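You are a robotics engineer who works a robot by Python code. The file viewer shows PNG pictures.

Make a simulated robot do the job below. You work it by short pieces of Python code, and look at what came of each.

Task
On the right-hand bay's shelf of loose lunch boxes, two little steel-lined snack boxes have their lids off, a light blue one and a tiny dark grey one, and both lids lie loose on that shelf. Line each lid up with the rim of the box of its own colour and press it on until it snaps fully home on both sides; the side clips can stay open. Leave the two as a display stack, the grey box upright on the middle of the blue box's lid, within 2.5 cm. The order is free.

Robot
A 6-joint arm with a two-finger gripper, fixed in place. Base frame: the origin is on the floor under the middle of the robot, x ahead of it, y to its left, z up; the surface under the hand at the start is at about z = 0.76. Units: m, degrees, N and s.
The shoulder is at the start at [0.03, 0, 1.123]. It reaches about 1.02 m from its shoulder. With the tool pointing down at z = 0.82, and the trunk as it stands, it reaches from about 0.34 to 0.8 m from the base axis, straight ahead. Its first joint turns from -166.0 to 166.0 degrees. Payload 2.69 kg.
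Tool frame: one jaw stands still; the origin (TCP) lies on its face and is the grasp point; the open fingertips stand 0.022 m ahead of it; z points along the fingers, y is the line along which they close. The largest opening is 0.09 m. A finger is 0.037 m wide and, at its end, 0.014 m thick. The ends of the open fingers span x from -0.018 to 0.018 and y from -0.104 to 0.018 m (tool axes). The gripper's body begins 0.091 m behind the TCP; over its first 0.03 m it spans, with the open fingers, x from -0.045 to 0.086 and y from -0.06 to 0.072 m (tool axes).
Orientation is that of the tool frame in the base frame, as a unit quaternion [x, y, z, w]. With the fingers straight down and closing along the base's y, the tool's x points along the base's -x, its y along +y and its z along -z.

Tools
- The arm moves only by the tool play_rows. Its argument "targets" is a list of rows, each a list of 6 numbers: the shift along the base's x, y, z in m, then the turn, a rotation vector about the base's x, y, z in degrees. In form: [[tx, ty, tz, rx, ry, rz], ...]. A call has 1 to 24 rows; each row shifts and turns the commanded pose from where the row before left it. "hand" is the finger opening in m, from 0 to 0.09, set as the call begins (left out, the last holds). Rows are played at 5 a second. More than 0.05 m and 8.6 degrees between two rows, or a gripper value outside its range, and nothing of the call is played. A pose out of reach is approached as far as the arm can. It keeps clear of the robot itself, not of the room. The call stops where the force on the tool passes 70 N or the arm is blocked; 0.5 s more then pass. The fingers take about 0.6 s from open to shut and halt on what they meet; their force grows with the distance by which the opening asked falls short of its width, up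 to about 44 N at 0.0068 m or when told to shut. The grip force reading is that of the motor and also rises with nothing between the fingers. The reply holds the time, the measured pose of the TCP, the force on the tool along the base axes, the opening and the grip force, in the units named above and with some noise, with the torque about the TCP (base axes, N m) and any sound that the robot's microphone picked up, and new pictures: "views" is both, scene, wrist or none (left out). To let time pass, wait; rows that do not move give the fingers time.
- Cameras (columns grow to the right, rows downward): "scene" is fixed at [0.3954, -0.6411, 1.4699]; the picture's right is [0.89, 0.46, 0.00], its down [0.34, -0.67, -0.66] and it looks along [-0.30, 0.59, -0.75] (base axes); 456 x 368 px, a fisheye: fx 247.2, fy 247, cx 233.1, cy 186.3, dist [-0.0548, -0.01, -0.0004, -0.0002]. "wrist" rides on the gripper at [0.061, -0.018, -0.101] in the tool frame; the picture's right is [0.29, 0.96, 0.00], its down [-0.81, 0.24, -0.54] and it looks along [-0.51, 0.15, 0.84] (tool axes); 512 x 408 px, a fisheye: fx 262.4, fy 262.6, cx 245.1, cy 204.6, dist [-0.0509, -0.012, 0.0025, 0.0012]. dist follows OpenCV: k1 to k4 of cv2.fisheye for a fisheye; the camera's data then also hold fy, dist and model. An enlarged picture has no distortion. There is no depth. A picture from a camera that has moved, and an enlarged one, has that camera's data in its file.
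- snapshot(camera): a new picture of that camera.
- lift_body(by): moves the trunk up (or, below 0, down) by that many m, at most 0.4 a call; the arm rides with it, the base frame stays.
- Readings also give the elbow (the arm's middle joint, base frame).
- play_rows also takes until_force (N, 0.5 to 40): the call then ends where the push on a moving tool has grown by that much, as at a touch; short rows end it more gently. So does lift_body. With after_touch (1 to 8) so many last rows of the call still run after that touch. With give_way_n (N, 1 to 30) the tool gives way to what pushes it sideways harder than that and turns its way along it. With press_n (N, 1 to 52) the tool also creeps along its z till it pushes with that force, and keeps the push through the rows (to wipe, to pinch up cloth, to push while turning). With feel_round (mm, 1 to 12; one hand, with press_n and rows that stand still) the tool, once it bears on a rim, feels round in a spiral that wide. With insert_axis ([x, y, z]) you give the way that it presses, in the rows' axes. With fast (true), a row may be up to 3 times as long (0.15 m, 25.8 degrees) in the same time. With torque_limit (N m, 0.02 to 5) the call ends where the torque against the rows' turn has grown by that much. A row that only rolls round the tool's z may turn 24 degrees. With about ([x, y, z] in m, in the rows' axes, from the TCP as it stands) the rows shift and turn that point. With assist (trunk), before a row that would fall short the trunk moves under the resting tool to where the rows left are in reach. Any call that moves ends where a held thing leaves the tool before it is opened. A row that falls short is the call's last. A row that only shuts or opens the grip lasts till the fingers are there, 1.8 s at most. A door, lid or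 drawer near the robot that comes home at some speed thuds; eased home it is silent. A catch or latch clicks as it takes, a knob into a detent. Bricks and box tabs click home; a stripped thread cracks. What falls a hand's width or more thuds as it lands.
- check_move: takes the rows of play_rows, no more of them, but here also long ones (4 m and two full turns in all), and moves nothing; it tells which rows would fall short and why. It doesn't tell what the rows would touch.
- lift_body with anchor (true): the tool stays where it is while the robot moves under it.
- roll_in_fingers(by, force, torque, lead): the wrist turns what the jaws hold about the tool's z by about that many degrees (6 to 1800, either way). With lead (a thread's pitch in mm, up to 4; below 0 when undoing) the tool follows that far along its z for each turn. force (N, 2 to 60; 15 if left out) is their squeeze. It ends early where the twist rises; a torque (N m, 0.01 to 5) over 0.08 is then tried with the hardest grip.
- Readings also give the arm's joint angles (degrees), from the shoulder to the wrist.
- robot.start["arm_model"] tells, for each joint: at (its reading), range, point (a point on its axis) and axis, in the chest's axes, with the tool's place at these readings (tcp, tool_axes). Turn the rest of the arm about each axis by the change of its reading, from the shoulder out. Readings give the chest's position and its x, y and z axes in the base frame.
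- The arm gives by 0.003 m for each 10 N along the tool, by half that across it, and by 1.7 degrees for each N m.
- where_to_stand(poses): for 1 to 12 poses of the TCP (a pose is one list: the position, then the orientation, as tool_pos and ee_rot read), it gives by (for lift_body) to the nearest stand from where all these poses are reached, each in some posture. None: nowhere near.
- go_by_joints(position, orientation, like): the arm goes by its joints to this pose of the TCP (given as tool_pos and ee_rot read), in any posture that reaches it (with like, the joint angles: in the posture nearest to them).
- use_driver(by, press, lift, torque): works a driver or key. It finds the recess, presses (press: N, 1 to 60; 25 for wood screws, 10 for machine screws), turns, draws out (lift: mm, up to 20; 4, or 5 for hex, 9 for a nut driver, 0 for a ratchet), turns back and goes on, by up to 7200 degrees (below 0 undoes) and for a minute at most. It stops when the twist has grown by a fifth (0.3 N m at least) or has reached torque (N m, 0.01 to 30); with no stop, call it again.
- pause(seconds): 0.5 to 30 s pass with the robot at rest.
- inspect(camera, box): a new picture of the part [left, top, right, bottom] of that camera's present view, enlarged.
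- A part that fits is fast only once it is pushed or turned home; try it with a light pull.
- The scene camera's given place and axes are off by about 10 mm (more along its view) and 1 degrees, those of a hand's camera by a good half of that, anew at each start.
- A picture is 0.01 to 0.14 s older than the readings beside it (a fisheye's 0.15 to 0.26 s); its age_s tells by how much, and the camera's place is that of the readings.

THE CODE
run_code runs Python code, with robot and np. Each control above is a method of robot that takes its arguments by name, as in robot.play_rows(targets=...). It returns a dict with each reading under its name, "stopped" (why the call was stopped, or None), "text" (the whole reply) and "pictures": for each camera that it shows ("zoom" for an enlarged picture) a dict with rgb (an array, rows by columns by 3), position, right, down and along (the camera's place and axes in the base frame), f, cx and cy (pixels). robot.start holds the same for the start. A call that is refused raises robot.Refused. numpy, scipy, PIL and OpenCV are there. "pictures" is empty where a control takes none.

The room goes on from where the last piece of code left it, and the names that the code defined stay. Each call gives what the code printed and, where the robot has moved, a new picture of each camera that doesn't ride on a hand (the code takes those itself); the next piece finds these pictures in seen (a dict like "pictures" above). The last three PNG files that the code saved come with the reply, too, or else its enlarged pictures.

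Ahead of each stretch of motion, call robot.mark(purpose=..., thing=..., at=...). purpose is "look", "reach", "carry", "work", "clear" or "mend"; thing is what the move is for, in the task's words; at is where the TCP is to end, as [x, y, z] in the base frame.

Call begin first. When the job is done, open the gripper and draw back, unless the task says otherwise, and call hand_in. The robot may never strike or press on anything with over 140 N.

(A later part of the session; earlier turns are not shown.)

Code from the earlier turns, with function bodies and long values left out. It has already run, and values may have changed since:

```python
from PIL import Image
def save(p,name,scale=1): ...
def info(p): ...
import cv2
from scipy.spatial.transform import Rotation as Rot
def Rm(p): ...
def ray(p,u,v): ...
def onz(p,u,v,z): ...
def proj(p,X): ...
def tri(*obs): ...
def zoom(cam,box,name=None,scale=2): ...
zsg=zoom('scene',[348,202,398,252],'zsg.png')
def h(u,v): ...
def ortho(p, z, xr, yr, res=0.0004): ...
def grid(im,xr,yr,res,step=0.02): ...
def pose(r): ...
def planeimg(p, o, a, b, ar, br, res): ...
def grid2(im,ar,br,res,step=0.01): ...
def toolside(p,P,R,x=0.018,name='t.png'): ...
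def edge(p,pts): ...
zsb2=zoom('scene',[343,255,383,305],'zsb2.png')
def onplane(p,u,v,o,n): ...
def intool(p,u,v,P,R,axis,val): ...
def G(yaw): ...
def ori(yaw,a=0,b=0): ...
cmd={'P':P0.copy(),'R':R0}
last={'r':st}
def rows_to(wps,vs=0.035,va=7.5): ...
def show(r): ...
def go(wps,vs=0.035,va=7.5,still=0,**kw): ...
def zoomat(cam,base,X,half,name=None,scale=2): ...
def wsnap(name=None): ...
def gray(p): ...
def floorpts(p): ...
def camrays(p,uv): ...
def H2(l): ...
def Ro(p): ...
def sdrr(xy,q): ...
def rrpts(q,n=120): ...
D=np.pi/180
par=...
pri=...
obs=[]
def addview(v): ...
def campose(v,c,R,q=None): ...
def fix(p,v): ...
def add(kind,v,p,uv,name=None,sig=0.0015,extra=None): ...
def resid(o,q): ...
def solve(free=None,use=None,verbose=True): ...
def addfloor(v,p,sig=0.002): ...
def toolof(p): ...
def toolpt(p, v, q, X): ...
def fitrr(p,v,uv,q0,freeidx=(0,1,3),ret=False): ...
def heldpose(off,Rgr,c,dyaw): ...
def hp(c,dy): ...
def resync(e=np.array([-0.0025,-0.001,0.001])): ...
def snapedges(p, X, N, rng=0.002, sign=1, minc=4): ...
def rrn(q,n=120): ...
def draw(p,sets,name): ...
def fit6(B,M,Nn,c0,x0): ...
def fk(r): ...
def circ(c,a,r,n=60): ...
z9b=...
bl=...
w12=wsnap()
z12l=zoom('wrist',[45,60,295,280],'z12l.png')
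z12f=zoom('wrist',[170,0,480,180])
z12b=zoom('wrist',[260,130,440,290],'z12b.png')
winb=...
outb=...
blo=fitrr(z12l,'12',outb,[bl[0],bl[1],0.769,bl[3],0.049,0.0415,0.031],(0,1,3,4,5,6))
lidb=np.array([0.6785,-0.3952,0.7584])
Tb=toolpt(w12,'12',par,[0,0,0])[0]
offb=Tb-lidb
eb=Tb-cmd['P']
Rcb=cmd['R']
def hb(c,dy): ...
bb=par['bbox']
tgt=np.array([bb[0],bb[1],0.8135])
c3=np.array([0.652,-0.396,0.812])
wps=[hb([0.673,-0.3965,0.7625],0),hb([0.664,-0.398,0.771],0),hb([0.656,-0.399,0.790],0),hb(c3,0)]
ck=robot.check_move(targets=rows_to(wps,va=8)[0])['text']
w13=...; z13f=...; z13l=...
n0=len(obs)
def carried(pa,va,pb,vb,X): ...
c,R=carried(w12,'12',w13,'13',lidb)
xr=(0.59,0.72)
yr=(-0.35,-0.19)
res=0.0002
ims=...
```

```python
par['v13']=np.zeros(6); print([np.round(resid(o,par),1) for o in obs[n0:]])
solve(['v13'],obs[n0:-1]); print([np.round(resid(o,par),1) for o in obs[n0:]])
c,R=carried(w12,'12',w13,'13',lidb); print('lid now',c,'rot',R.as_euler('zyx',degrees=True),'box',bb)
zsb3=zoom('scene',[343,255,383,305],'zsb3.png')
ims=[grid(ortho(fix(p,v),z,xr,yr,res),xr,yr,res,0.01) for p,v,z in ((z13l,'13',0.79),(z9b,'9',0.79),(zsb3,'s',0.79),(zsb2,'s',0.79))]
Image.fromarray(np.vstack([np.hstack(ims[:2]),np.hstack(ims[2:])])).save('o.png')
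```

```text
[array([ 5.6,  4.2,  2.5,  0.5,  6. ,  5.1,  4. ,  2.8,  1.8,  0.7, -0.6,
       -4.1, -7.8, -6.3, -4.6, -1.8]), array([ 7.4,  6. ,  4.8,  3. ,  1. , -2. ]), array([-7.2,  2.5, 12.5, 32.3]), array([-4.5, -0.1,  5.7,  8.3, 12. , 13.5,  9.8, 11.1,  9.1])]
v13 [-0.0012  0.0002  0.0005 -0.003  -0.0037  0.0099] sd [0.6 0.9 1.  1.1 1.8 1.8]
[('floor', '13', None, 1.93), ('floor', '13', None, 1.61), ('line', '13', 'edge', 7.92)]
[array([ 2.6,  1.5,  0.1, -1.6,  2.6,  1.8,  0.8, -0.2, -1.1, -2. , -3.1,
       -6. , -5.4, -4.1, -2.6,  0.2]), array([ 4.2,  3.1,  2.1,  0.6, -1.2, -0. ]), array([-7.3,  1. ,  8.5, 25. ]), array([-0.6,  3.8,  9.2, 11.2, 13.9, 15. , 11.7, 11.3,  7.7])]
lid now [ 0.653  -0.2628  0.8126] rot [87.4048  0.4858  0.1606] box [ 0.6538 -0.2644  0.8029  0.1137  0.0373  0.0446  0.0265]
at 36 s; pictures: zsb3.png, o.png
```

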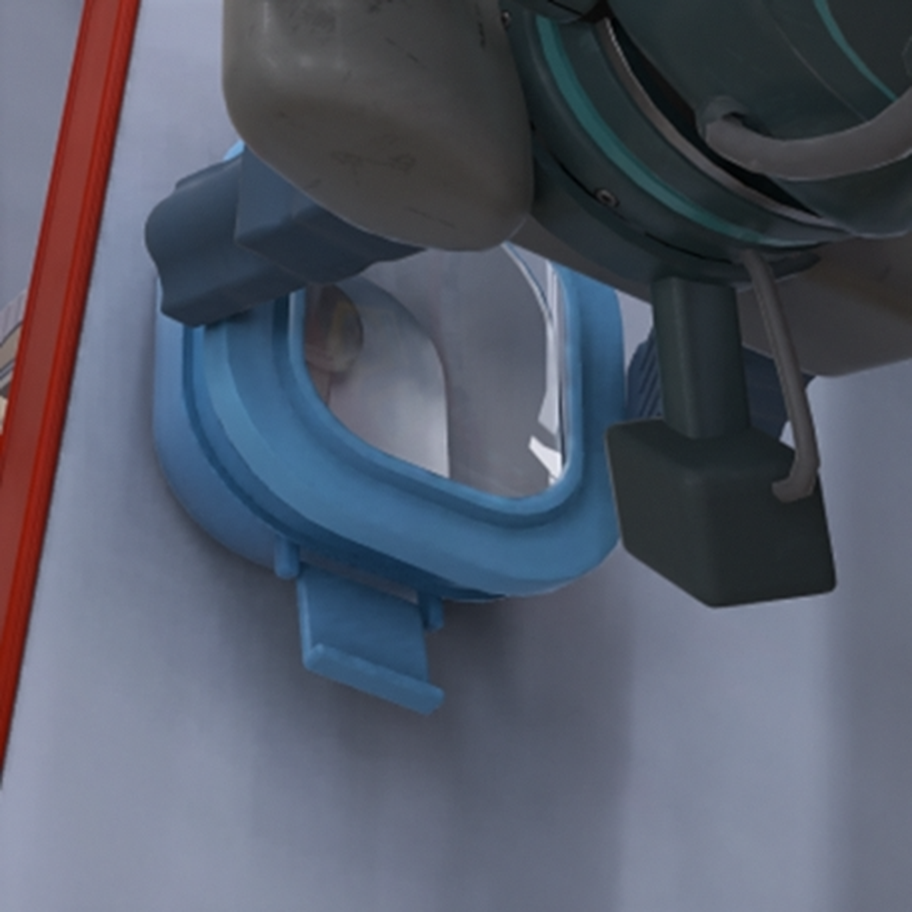

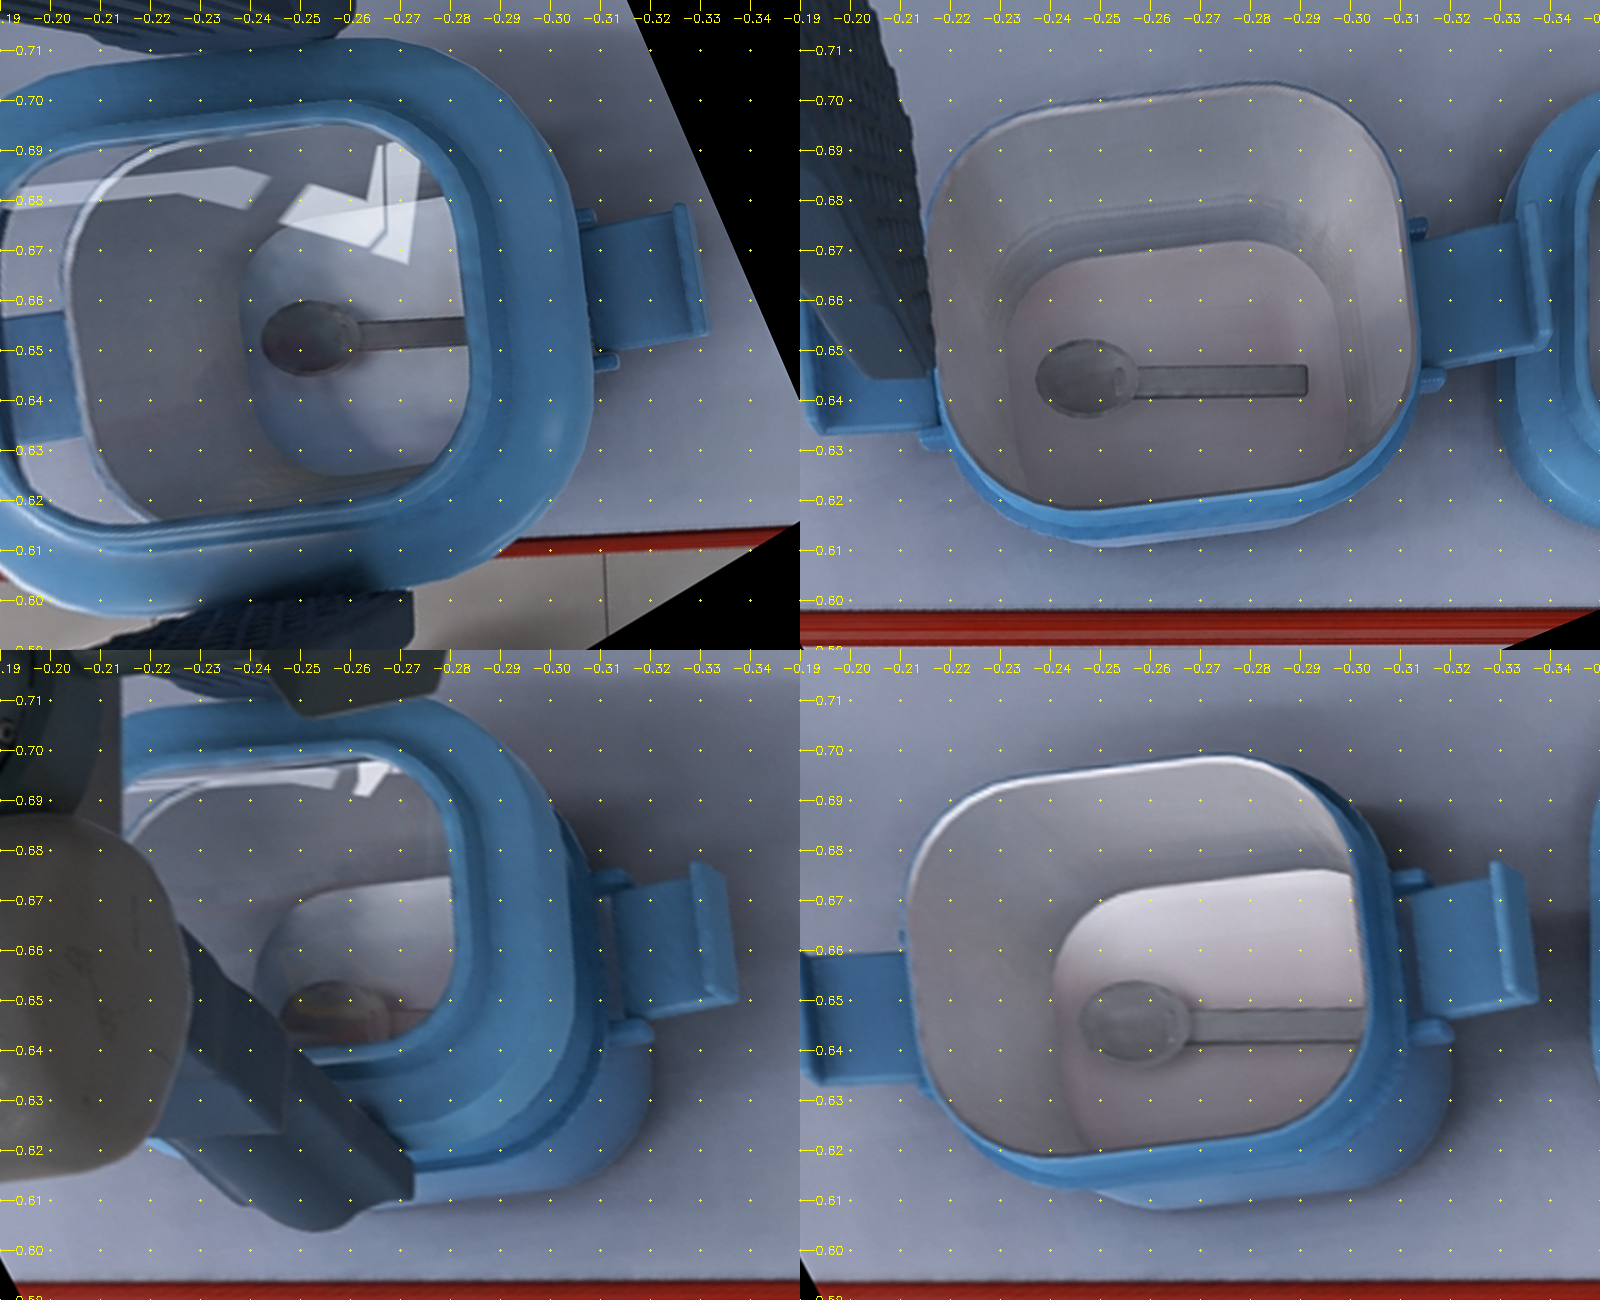

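```python
del obs[n0:]
print(w13['age_s'])
r14=robot.pause(seconds=0.5); last['r']=r14; show(r14)
w14=wsnap(); print(toolof(w14)[0],cmd['P'])
z14l=zoom('wrist',[45,60,295,280],'z14l.png'); z14f=zoom('wrist',[270,0,460,290])
zsb3=zoom('scene',[343,255,383,305],'zsb3.png')
```

```text
0.232
{'stopped': None, 'clock': 36.5, 'tool_pos': [0.6127, -0.2696, 0.8372], 'contact_force': [-0.1, 0.1, -0.8], 'wrist_torque': [0.03, 0.03, -0.01], 'width': 0.0819, 'gripper_force': 35.9, 'joint angles': [25.3, 59.0, 0.0, 72.9, 1.3, 56.3, -122.3]}
  | mean force: [-0.17, -0.3, -0.48]
  err mm [-3.3655  0.3827  0.1   ] deg [ 0.3704  0.2464 -0.156 ] wrist [ 0.6427 -0.2888  1.0725]
cam in tool [ 0.0623 -0.0172 -0.1017] [-0.5119  0.153   0.8454]
[ 0.6121 -0.2709  0.8374] [ 0.6161 -0.27    0.8371]
at 37 s; pictures: scene, z14l.png, zsb3.png
```

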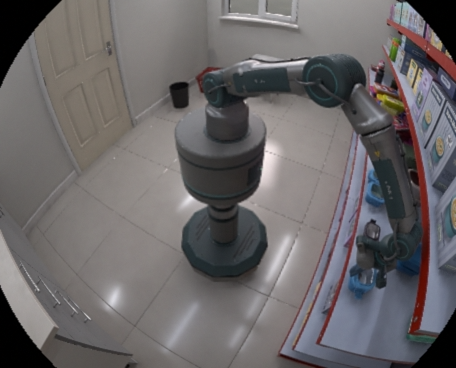

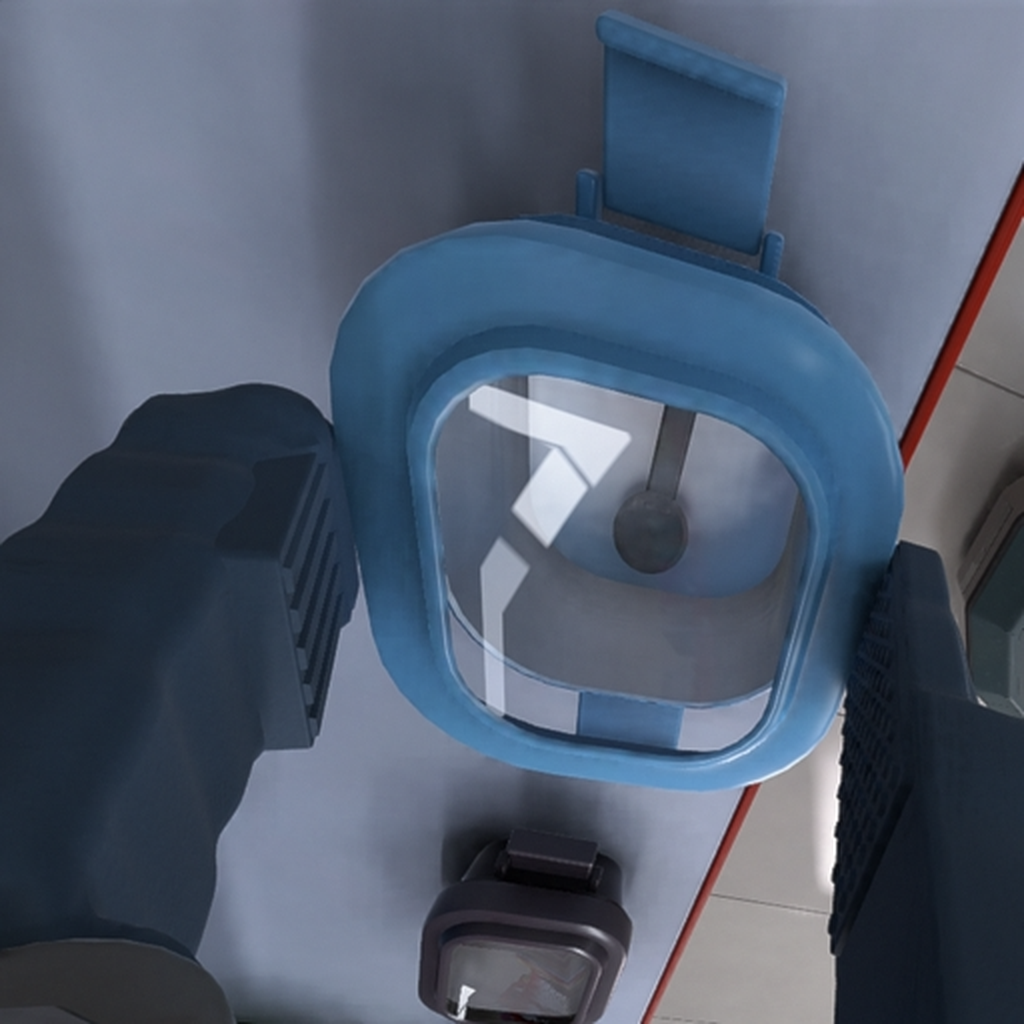

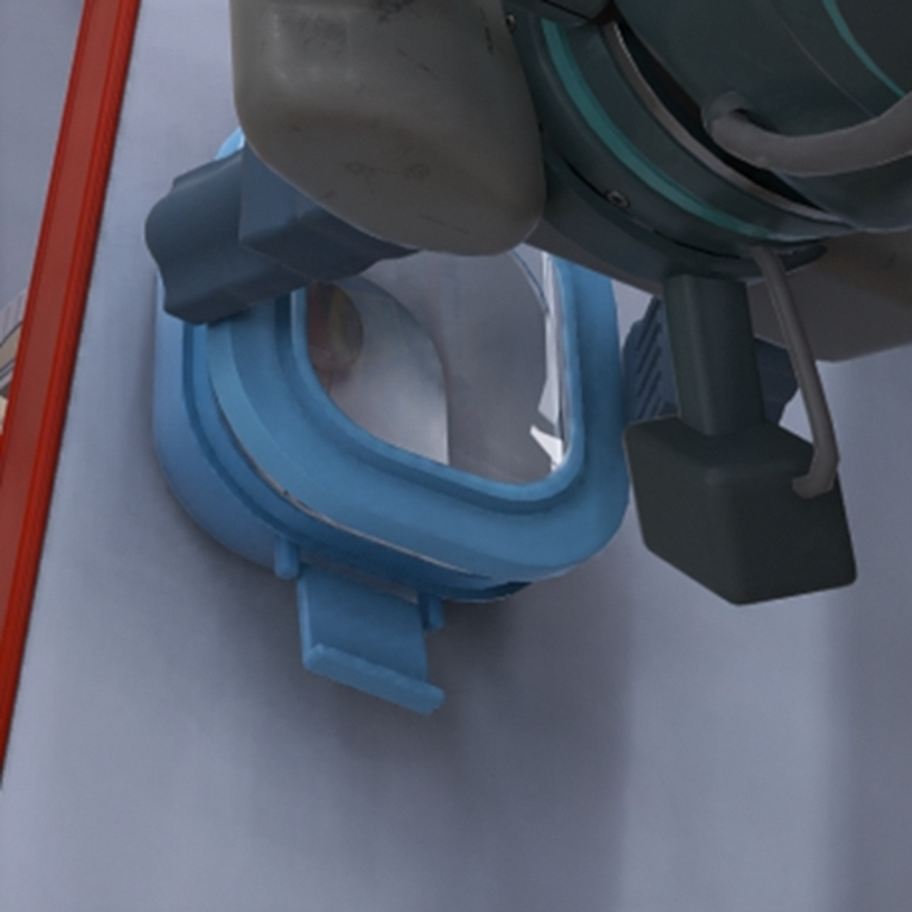

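```python
n0=len(obs); addfloor('14',z14f); addfloor('14',w14); add('line','14',z14l,H2([(1024,162),(899,447),(745,788),(642,1024)]),'edge',0.0005)
add('rr','14',z14l,H2([(443,585),(452,612),(478,645),(510,668),(550,685),(600,697),(680,708),(730,706),(768,691)]),'bbox',0.0003)
pri['v14']=pri['v11']; solve(['v14'],obs[n0:]); print([np.round(resid(o,par),1) for o in obs[-2:]])
c,R=carried(w12,'12',w14,'14',lidb); print('lid now',c,'rot',R.as_euler('zyx',degrees=True),'box',bb)
ims=[grid(ortho(fix(p,v),z,xr,yr,res),xr,yr,res,0.01) for p,v,z in ((z14l,'14',0.79),(z9b,'9',0.79),(z14l,'14',c[2]+0.0125),(z9b,'9',0.803))]
Image.fromarray(np.vstack([np.hstack(ims[:2]),np.hstack(ims[2:])])).save('o.png')
fitrr(zsb3,'s',H2([(304,300),(307,345),(325,390),(355,422),(400,447),(470,472),(515,484),(548,478),(568,452),(566,380),(562,280)]),[c[0],c[1],c[2]+0.0165,96.6*D,0.0345,0.0269,0.0187])
```

```text
14 38
14 26
v14 [-0.0005  0.0002  0.001   0.0006 -0.0004  0.0003] sd [0.4 0.2 0.6 0.7 0.6 0.6]
[('floor', '14', None, 0.06), ('floor', '14', None, 0.16), ('line', '14', 'edge', 1.35), ('rr', '14', 'bbox', 0.8)]
[array([0.8, 1.8, 0.9, 3. ]), array([-0.5,  1.1,  1.3,  0.3, -0.8,  0.9, -1. , -0.8, -0.8])]
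lid now [ 0.6526 -0.2644  0.8121] rot [87.8521  0.1827  0.0377] box [ 0.6538 -0.2644  0.8029  0.1137  0.0373  0.0446  0.0265]
fit [ 0.6527 -0.2638  0.8286  1.6534  0.0345  0.0269  0.0187] yaw 94.73491206757862 rms 0.3793728710834259
at 37 s; pictures: o.png
```

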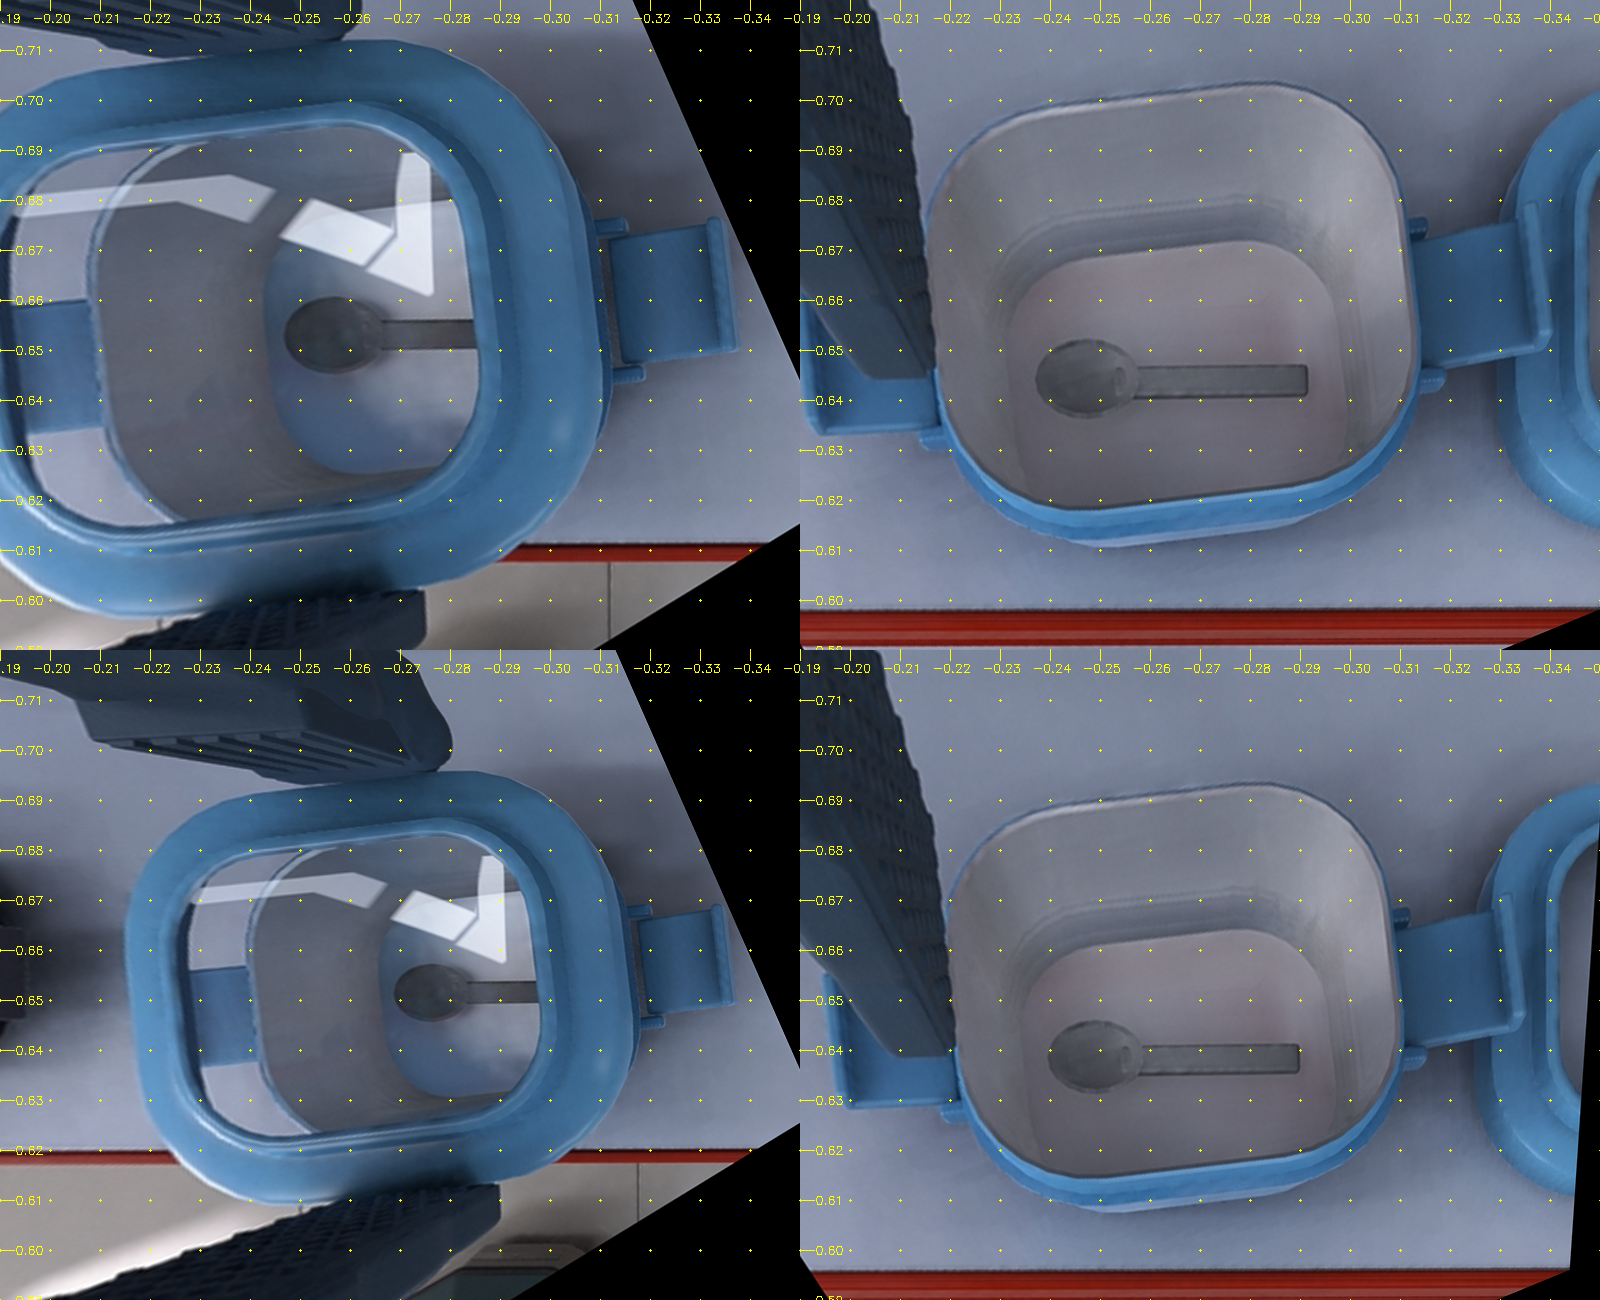

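```python
robot.mark(purpose='carry',thing='light blue lid',at=[0.614,-0.270,0.826])
Rn=Rot.from_euler('z',0.5,degrees=True)*cmd['R']
Pa=cmd['P']+[0.0015,-0.0004,-0.005]
r15=go([(Pa,Rn),(Pa+[0,0,-0.015],None)],vs=0.003,until_force=5)
w15=wsnap(); print(toolof(w15)[0]); resync(np.array([-0.0035,0,0.0003]))
z15l=zoom('wrist',[45,60,295,280],'z15l.png'); z15f=zoom('wrist',[270,0,460,290])
zsb4=zoom('scene',[343,255,383,305],'zsb3.png')
```

```text
{'stopped': None, 'clock': 38.4, 'tool_pos': [0.6144, -0.2693, 0.8173], 'contact_force': [-1.3, -0.5, 3.0], 'wrist_torque': [0.13, -0.14, 0.01], 'width': 0.0819, 'gripper_force': 34.9, 'joint angles': [25.1, 61.0, 0.0, 72.3, 1.0, 54.6, -122.5]}
  | joints allow a turn about the tool's z of: [290.0, -50.0]
  | heard: snap
  err mm [-3.1655  1.0827  0.2   ] deg [ 0.0095 -0.0382 -0.1577] wrist [ 0.6434 -0.2867  1.0529]
cam in tool [ 0.0621 -0.0173 -0.1012] [-0.5134  0.155   0.844 ]
[ 0.6136 -0.2703  0.8172]
tool [ 0.614  -0.2698  0.8172]
at 38 s; pictures: scene, z15l.png, zsb3.png
```

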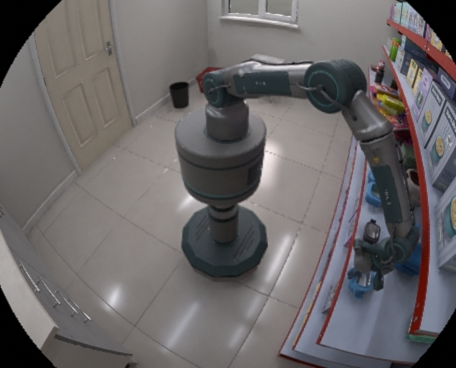

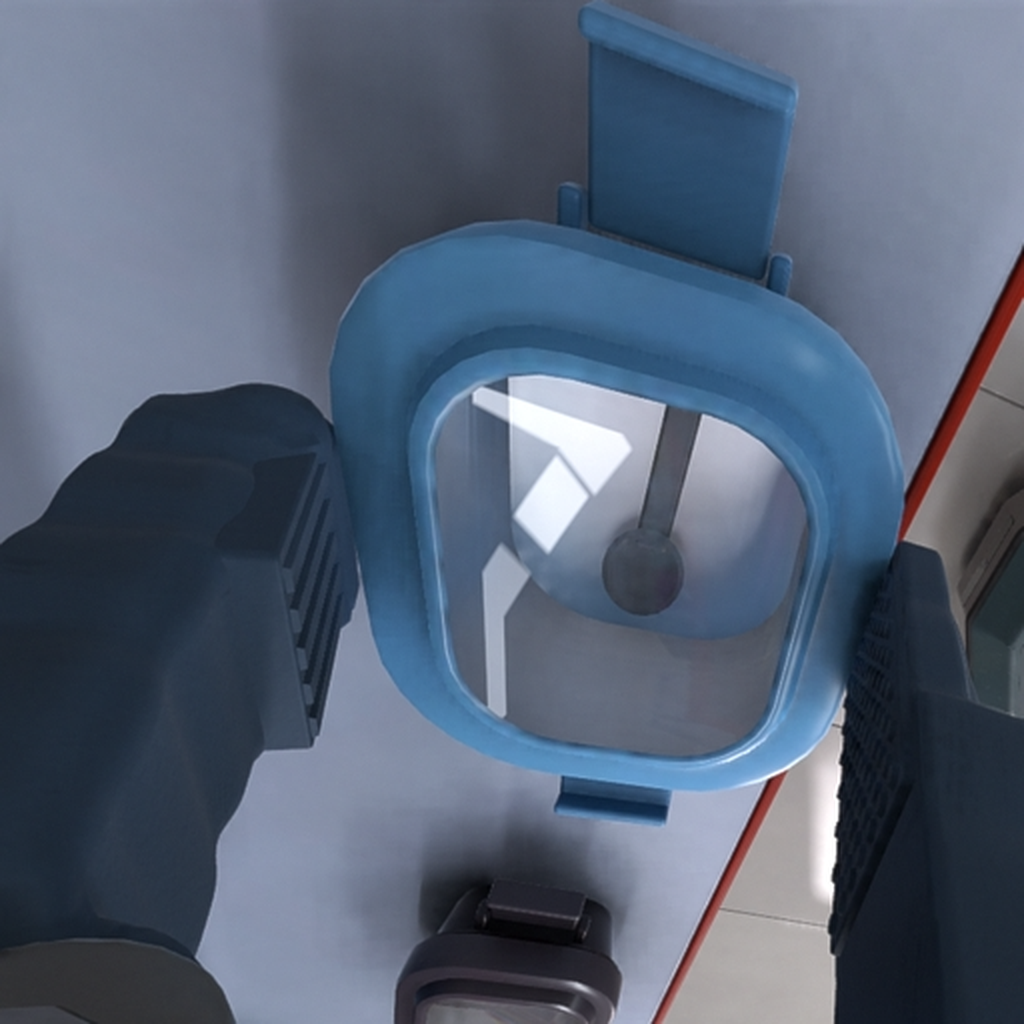

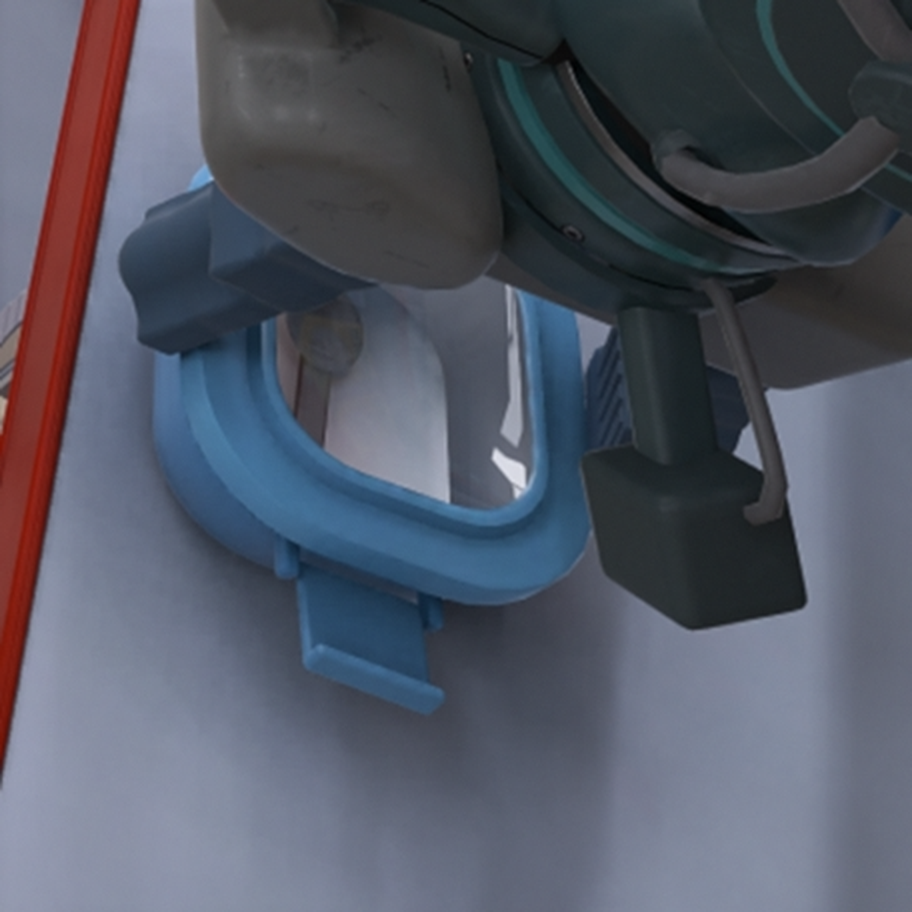

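```python
robot.mark(purpose='work',thing='light blue lid',at=[0.614,-0.270,0.816])
ax=np.array([-0.115,0.993,0])
r16=robot.play_rows(targets=[[0,0,0,*[float(a) for a in ax*0.36]]]*6+[[0]*6]*4,press_n=30,insert_axis=[0,0,-1],about=[0,0,-0.014])
cmd['R']=Rot.from_rotvec(ax*2.16,degrees=True)*cmd['R']; last['r']=r16; show(r16)
w16=wsnap(); print(toolof(w16)[0],(toolof(w16)[1]*toolof(w14)[1].inv()).as_rotvec(degrees=True))
z16l=zoom('wrist',[45,60,295,280],'z15l.png'); z16f=zoom('wrist',[270,0,460,290])
zsb5=zoom('scene',[343,255,383,305],'zsb3.png')
z16g=zoom('wrist',[95,250,175,335],'z16g.png')
```

```text
{'stopped': None, 'clock': 40.7, 'tool_pos': [0.6159, -0.271, 0.8178], 'contact_force': [-7.5, 1.2, 29.8], 'wrist_torque': [0.23, -0.95, 0.12], 'width': 0.0819, 'gripper_force': 35.3, 'joint angles': [25.1, 61.9, 0.0, 70.8, 1.2, 55.2, -123.1]}
  | mean force: [-9.99, 1.96, 29.77]
  | joints allow a turn about the tool's z of: [290.0, -50.0]
  err mm [-1.5969 -1.2136  0.8708] deg [ 0.3781 -2.2776  0.3161] wrist [ 0.6446 -0.2887  1.0534]
cam in tool [ 0.0621 -0.0183 -0.1007] [-0.5126  0.154   0.8446]
[ 0.6161 -0.2719  0.8169] [-0.1841 -0.3333  1.0092]
at 41 s; pictures: scene, z15l.png, zsb3.png, z16g.png
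```

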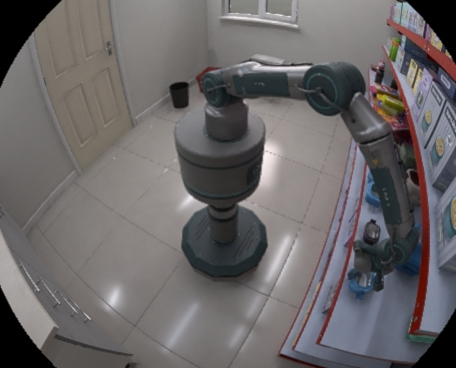

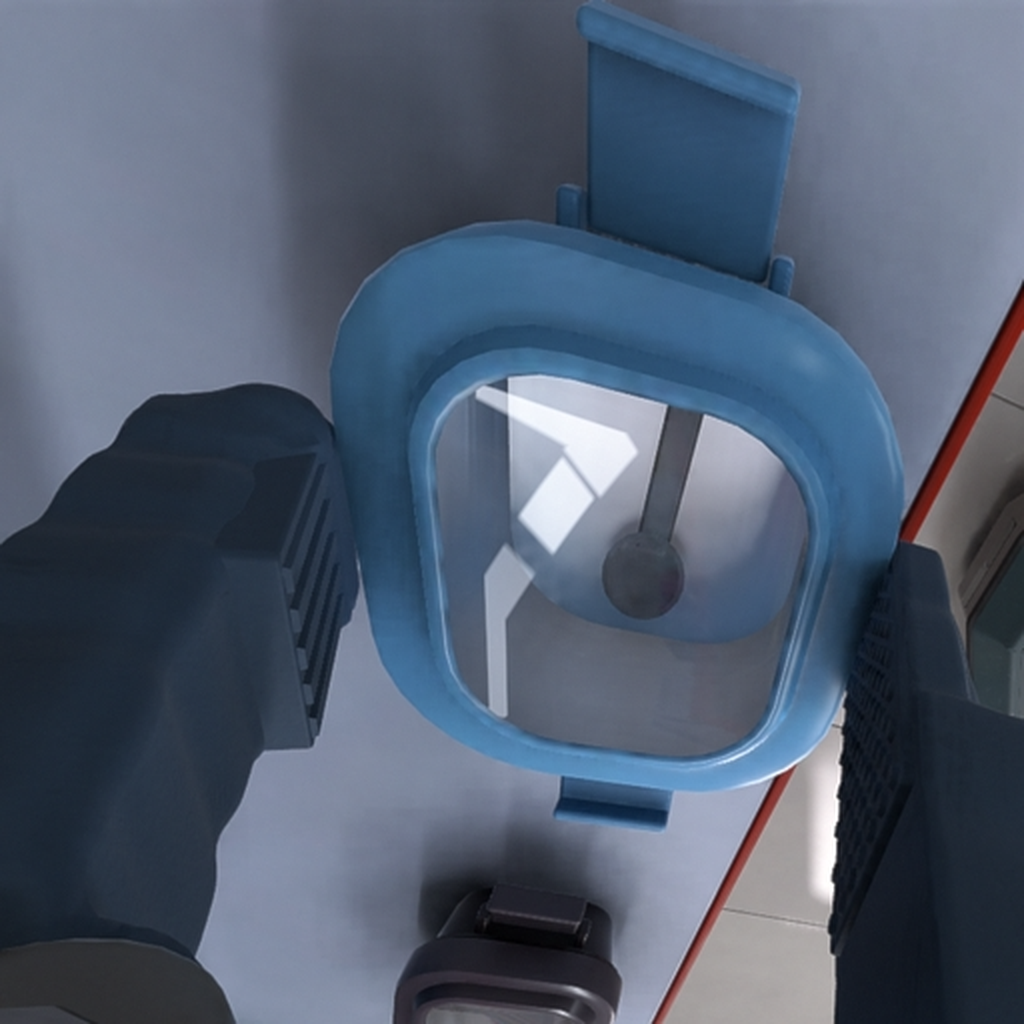

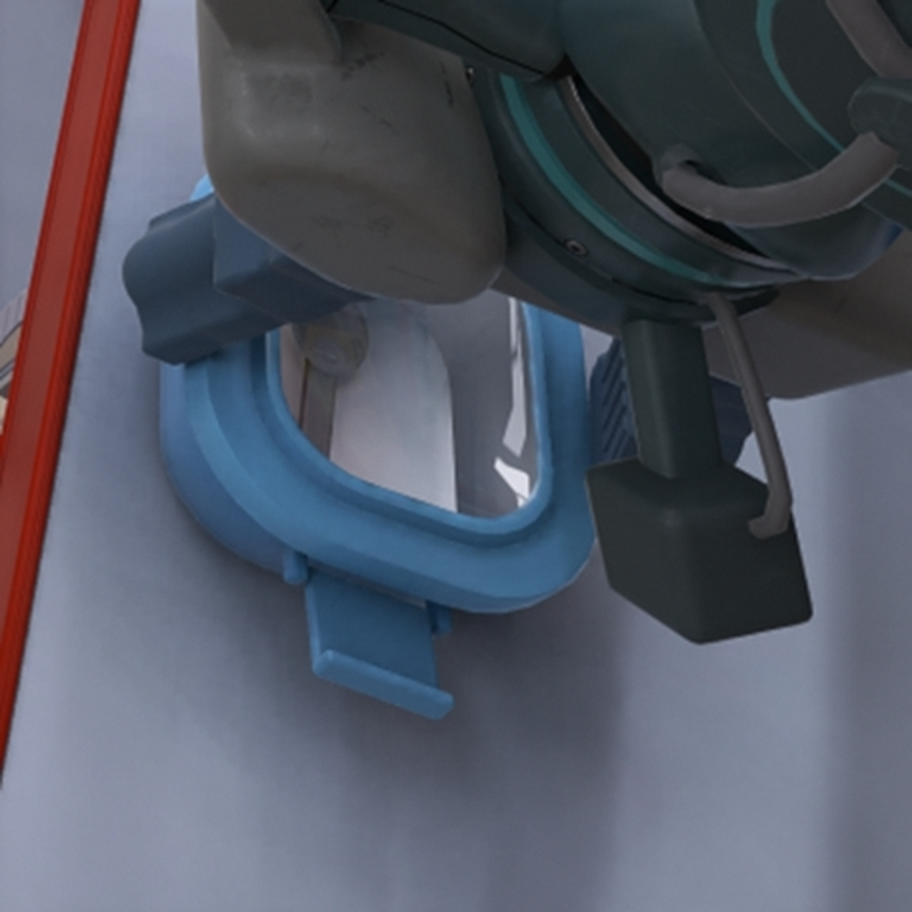

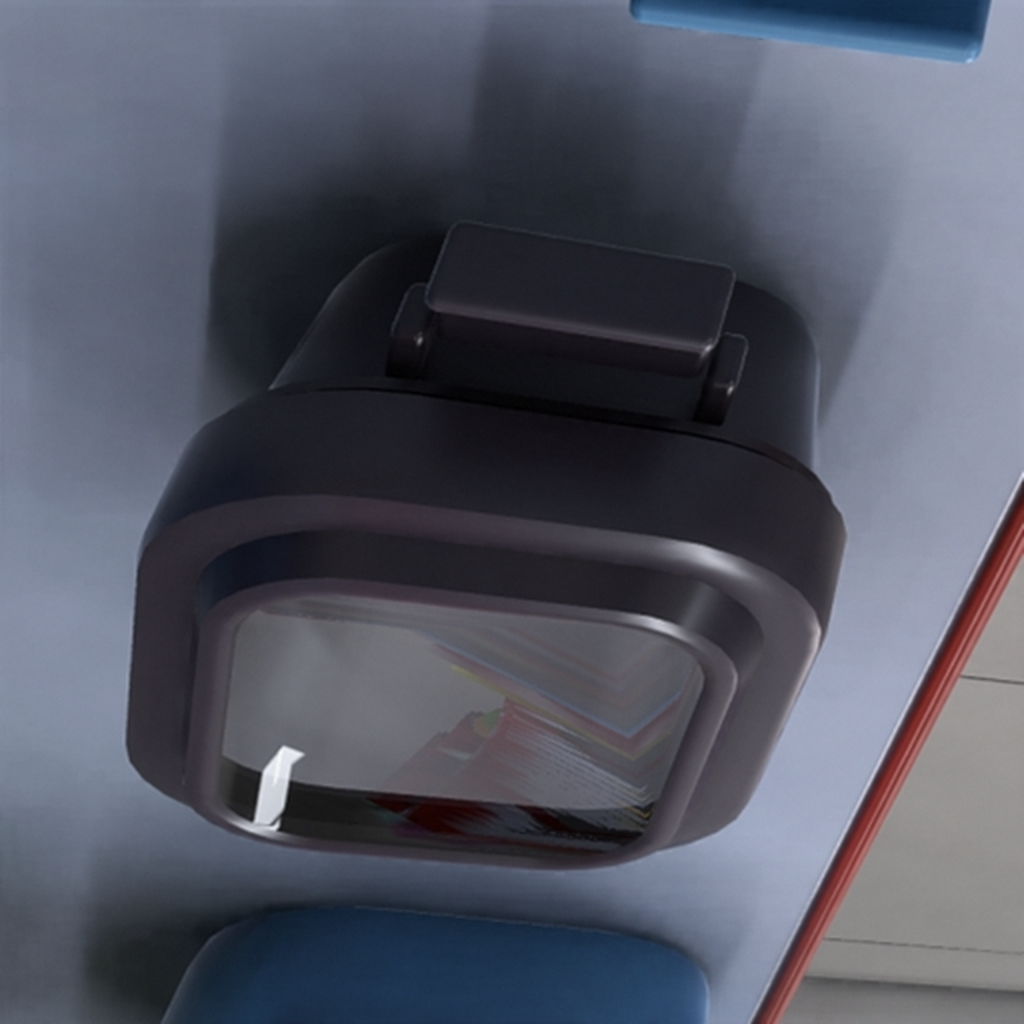

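```python
robot.mark(purpose='work',thing='light blue lid',at=[0.615,-0.271,0.822])
r17=robot.play_rows(targets=[[-0.0003,0,0.0045,*[float(a) for a in -ax*0.72]]]*3+[[0,0,0.003,0,0,0]]*2+[[0]*6]*2)
cmd['R']=Rot.from_rotvec(-ax*2.16,degrees=True)*cmd['R']; last['r']=r17; resync(np.array([-0.0035,0,0.0003])); show(r17)
w17=wsnap(); z17l=zoom('wrist',[45,60,295,280],'z15l.png'); zsb6=zoom('scene',[343,255,383,305],'zsb3.png')
```

```text
tool [ 0.6139 -0.2712  0.8237]
{'stopped': None, 'clock': 42.2, 'tool_pos': [0.6137, -0.2704, 0.8239], 'contact_force': [0.2, 0.6, -0.2], 'wrist_torque': [0.02, 0.02, -0.04], 'width': 0.0819, 'gripper_force': 35.0, 'joint angles': [25.2, 60.4, 0.0, 72.5, 1.0, 55.1, -123.0]}
  | mean force: [-0.07, 0.31, 0.17]
  | joints allow a turn about the tool's z of: [290.0, -50.0]
  | heard: pop
  err mm [-3.6681  0.8212  0.4828] deg [ 0.0286 -0.0512  0.1649] wrist [ 0.6427 -0.2878  1.0595]
cam in tool [ 0.0631 -0.0185 -0.101 ] [-0.5146  0.1566  0.843 ]
at 42 s; pictures: scene, z15l.png, zsb3.png
```

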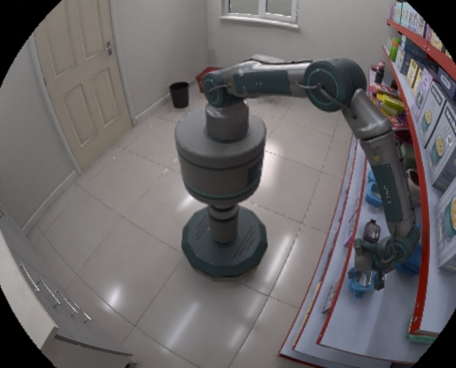

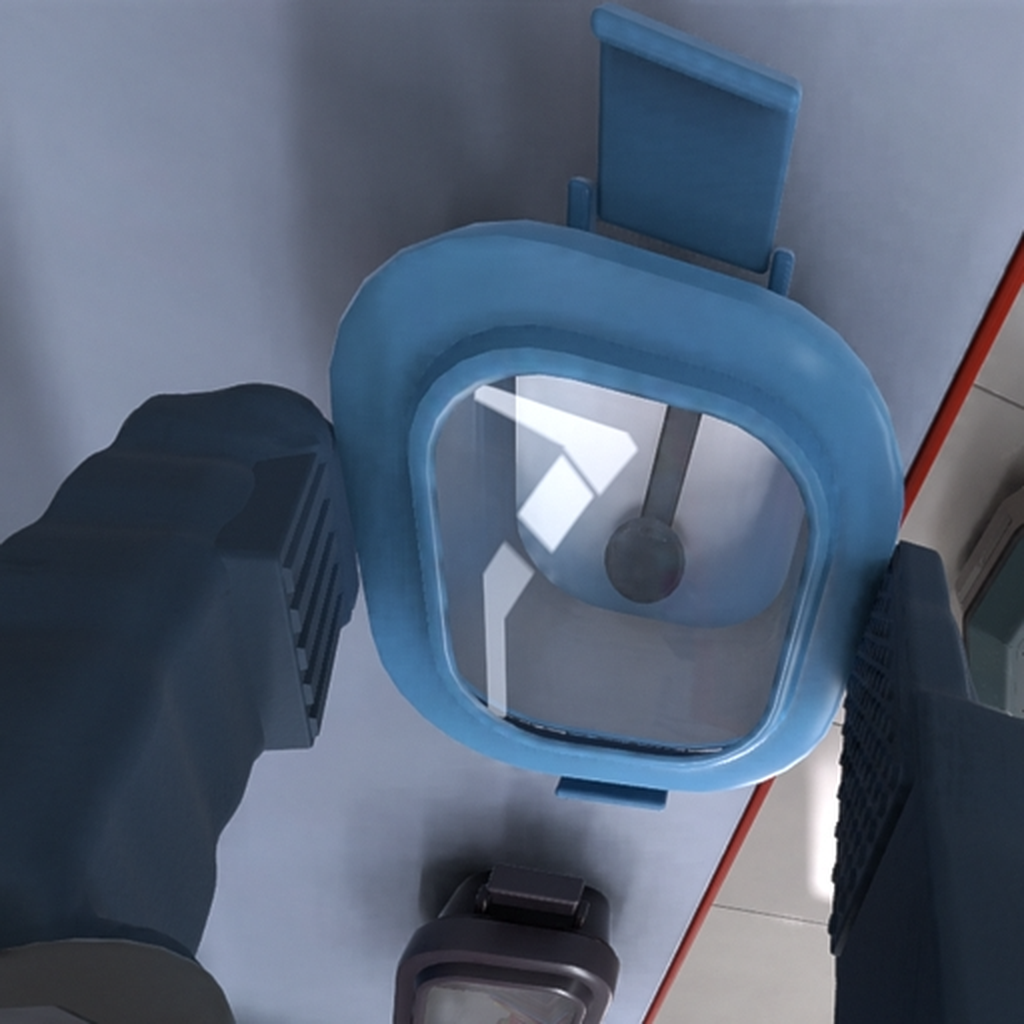

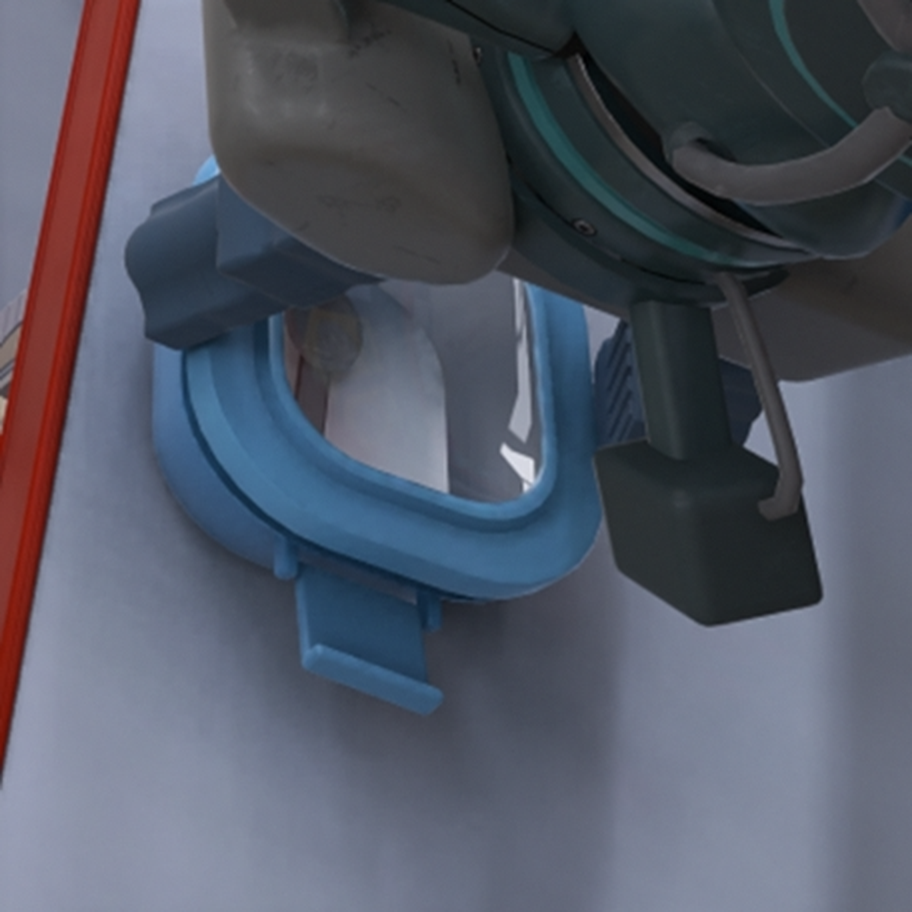

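```python
def shift(a,b,box):
    x0,y0,x1,y1=[v//2 for v in box]; A=gray(a).astype(np.float32);B=gray(b).astype(np.float32)
    Wm=np.array([[1,0,x0],[0,1,y0]],np.float32)
    cc,Wm=cv2.findTransformECC(A[y0:y1,x0:x1].copy(),B,Wm,cv2.MOTION_TRANSLATION,(3,100,1e-5),None,3); return round(cc,3),Wm[:,2]-[x0,y0]
for n,p in dict(hover=zsb3,snap=zsb4,press=zsb5,pull=zsb6).items(): print(n,shift(zsb2,p,(270,630,470,740)),shift(zsb2,p,(130,450,190,540)),shift(zsb2,p,(0,400,90,700)))
zsg2=zoom('scene',[348,202,398,252],'zsg2.png'); print('grey',shift(zsg,zsg2,(290,640,440,730)))
print(r17['text']); print(r16['text']); print(r15['text'])
ims=[np.asarray(p['rgb'])[150:380,60:320] for p in (zsb2,zsb4,zsb5,zsb6)]
Image.fromarray(np.vstack([np.hstack(ims[:2]),np.hstack(ims[2:])]).astype(np.uint8)).resize((1300,1150),Image.LANCZOS).save('a.png')
```

```text
hover (0.345, array([ 1.6879, -1.0376])) (0.991, array([ 0.132 , -0.1727])) (0.998, array([-0.0754,  0.1256]))
snap (0.248, array([-1.3025, -0.5956])) (0.986, array([1.4755, 2.7691])) (0.991, array([-0.124 ,  0.5703]))
press (0.325, array([6.7647, 3.0862])) (0.989, array([5.2117, 5.89  ])) (0.992, array([-0.1275,  0.5525]))
pull (0.244, array([1.2341, 2.962 ])) (0.986, array([-0.0589,  0.3661])) (0.994, array([-0.0928,  0.4117]))
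Traceback (most recent call last):
  File "code43", line 7, in <module>
    zsg2=zoom('scene',[348,202,398,252],'zsg2.png'); print('grey',shift(zsg,zsg2,(290,640,440,730)))
                                                                  ~~~~~^^^^^^^^^^^^^^^^^^^^^^^^^^^^
  File "code43", line 5, in shift
    cc,Wm=cv2.findTransformECC(A[y0:y1,x0:x1].copy(),B,Wm,cv2.MOTION_TRANSLATION,(3,100,1e-5),None,3); return round(cc,3),Wm[:,2]-[x0,y0]
          ~~~~~~~~~~~~~~~~~~~~^^^^^^^^^^^^^^^^^^^^^^^^^^^^^^^^^^^^^^^^^^^^^^^^^^^^^^^^^^^^^^^^^^^^^^^
cv2.error: OpenCV(4.12.0) /io/opencv/modules/video/src/ecc.cpp:589: error: (-7:Iterations do not converge) The algorithm stopped before its convergence. The correlation is going to be minimized. Images may be uncorrelated or non-overlapped in function 'findTransformECC'
at 42 s; pictures: zsg2.png
```

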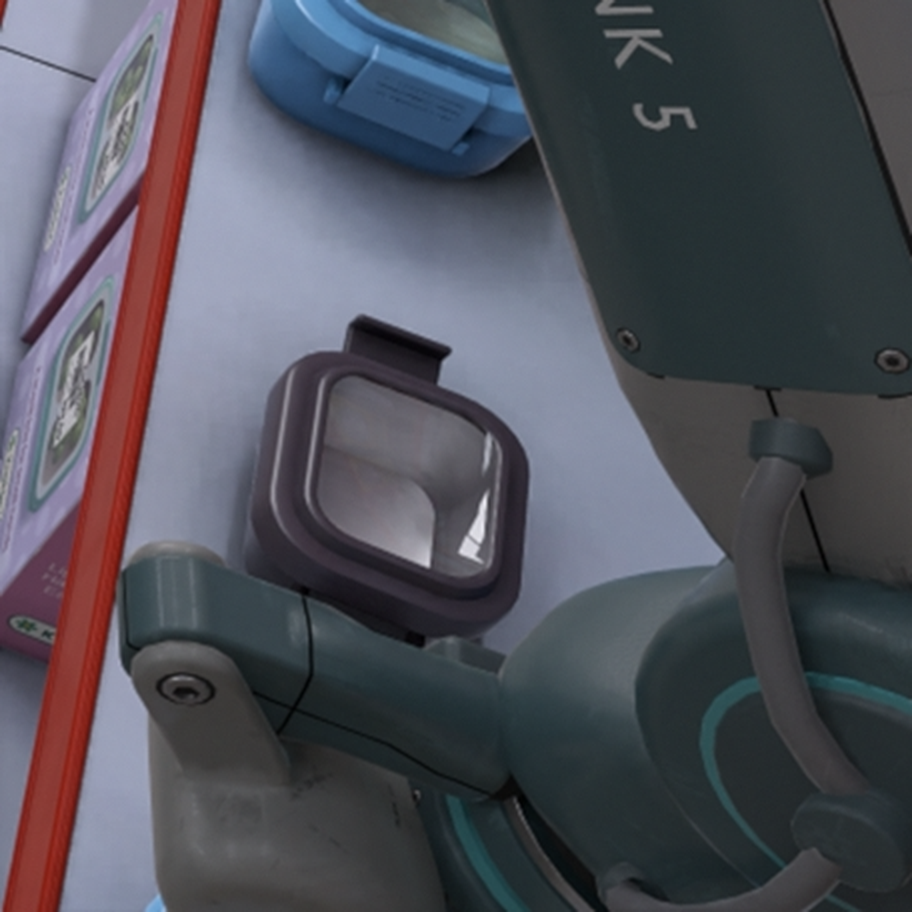

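```python
def shift(a,b,box):
    x0,y0,x1,y1=[v//2 for v in box]; f=lambda p:(lambda c:(c[...,2]-c[...,0])/(c.sum(2)+1))(np.asarray(p['rgb']).astype(np.float32))
    A=f(a);B=f(b); Wm=np.array([[1,0,x0],[0,1,y0]],np.float32)
    cc,Wm=cv2.findTransformECC(A[y0:y1,x0:x1].copy(),B,Wm,cv2.MOTION_TRANSLATION,(3,100,1e-5),None,3); return round(cc,3),Wm[:,2]-[x0,y0]
for n,p in dict(snap=zsb4,press=zsb5,pull=zsb6).items(): print(n,shift(zsb3,p,(270,630,470,740)),shift(zsb3,p,(130,450,220,560)))
print(r17['text'])
ims=[np.asarray(p['rgb'])[150:380,60:320] for p in (zsb2,zsb4,zsb5,zsb6)]
Image.fromarray(np.vstack([np.hstack(ims[:2]),np.hstack(ims[2:])]).astype(np.uint8)).resize((1300,1150),Image.LANCZOS).save('a.png')
```

```text
snap (0.998, array([0.0287, 0.029 ])) (0.981, array([0.0518, 0.8634]))
press (0.998, array([4.4857, 2.7267])) (0.981, array([3.2305, 2.7827]))
pull (0.998, array([-0.7538,  0.0905])) (0.997, array([-0.7634,  0.2532]))
clock: 42.2
tool_pos: [0.6137, -0.2704, 0.8239]
ee_rot: [0.748, -0.66, -0.07, 0.013]
contact_force: [0.2, 0.6, -0.2]
mean force: [-0.07, 0.31, 0.17]
wrist_torque: [0.02, 0.02, -0.04]
width: 0.0819
gripper_force: 35.0
joint angles: [25.2, 60.4, 0.0, 72.5, 1.0, 55.1, -123.0]
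elbow: [0.3653, -0.1567, 1.2874]
joints allow a turn about the tool's z of: [290.0, -50.0]
trunk travel left (down, up): [-0.191, 0.349]
chest position: [0.0035, -0.0016, 1.1215]
chest axes: [[1.0, 0.0, -0.0038], [0.0, 1.0, 0.0016], [0.0038, -0.0016, 1.0]]
heard: pop
at 42 s; pictures: a.png
```

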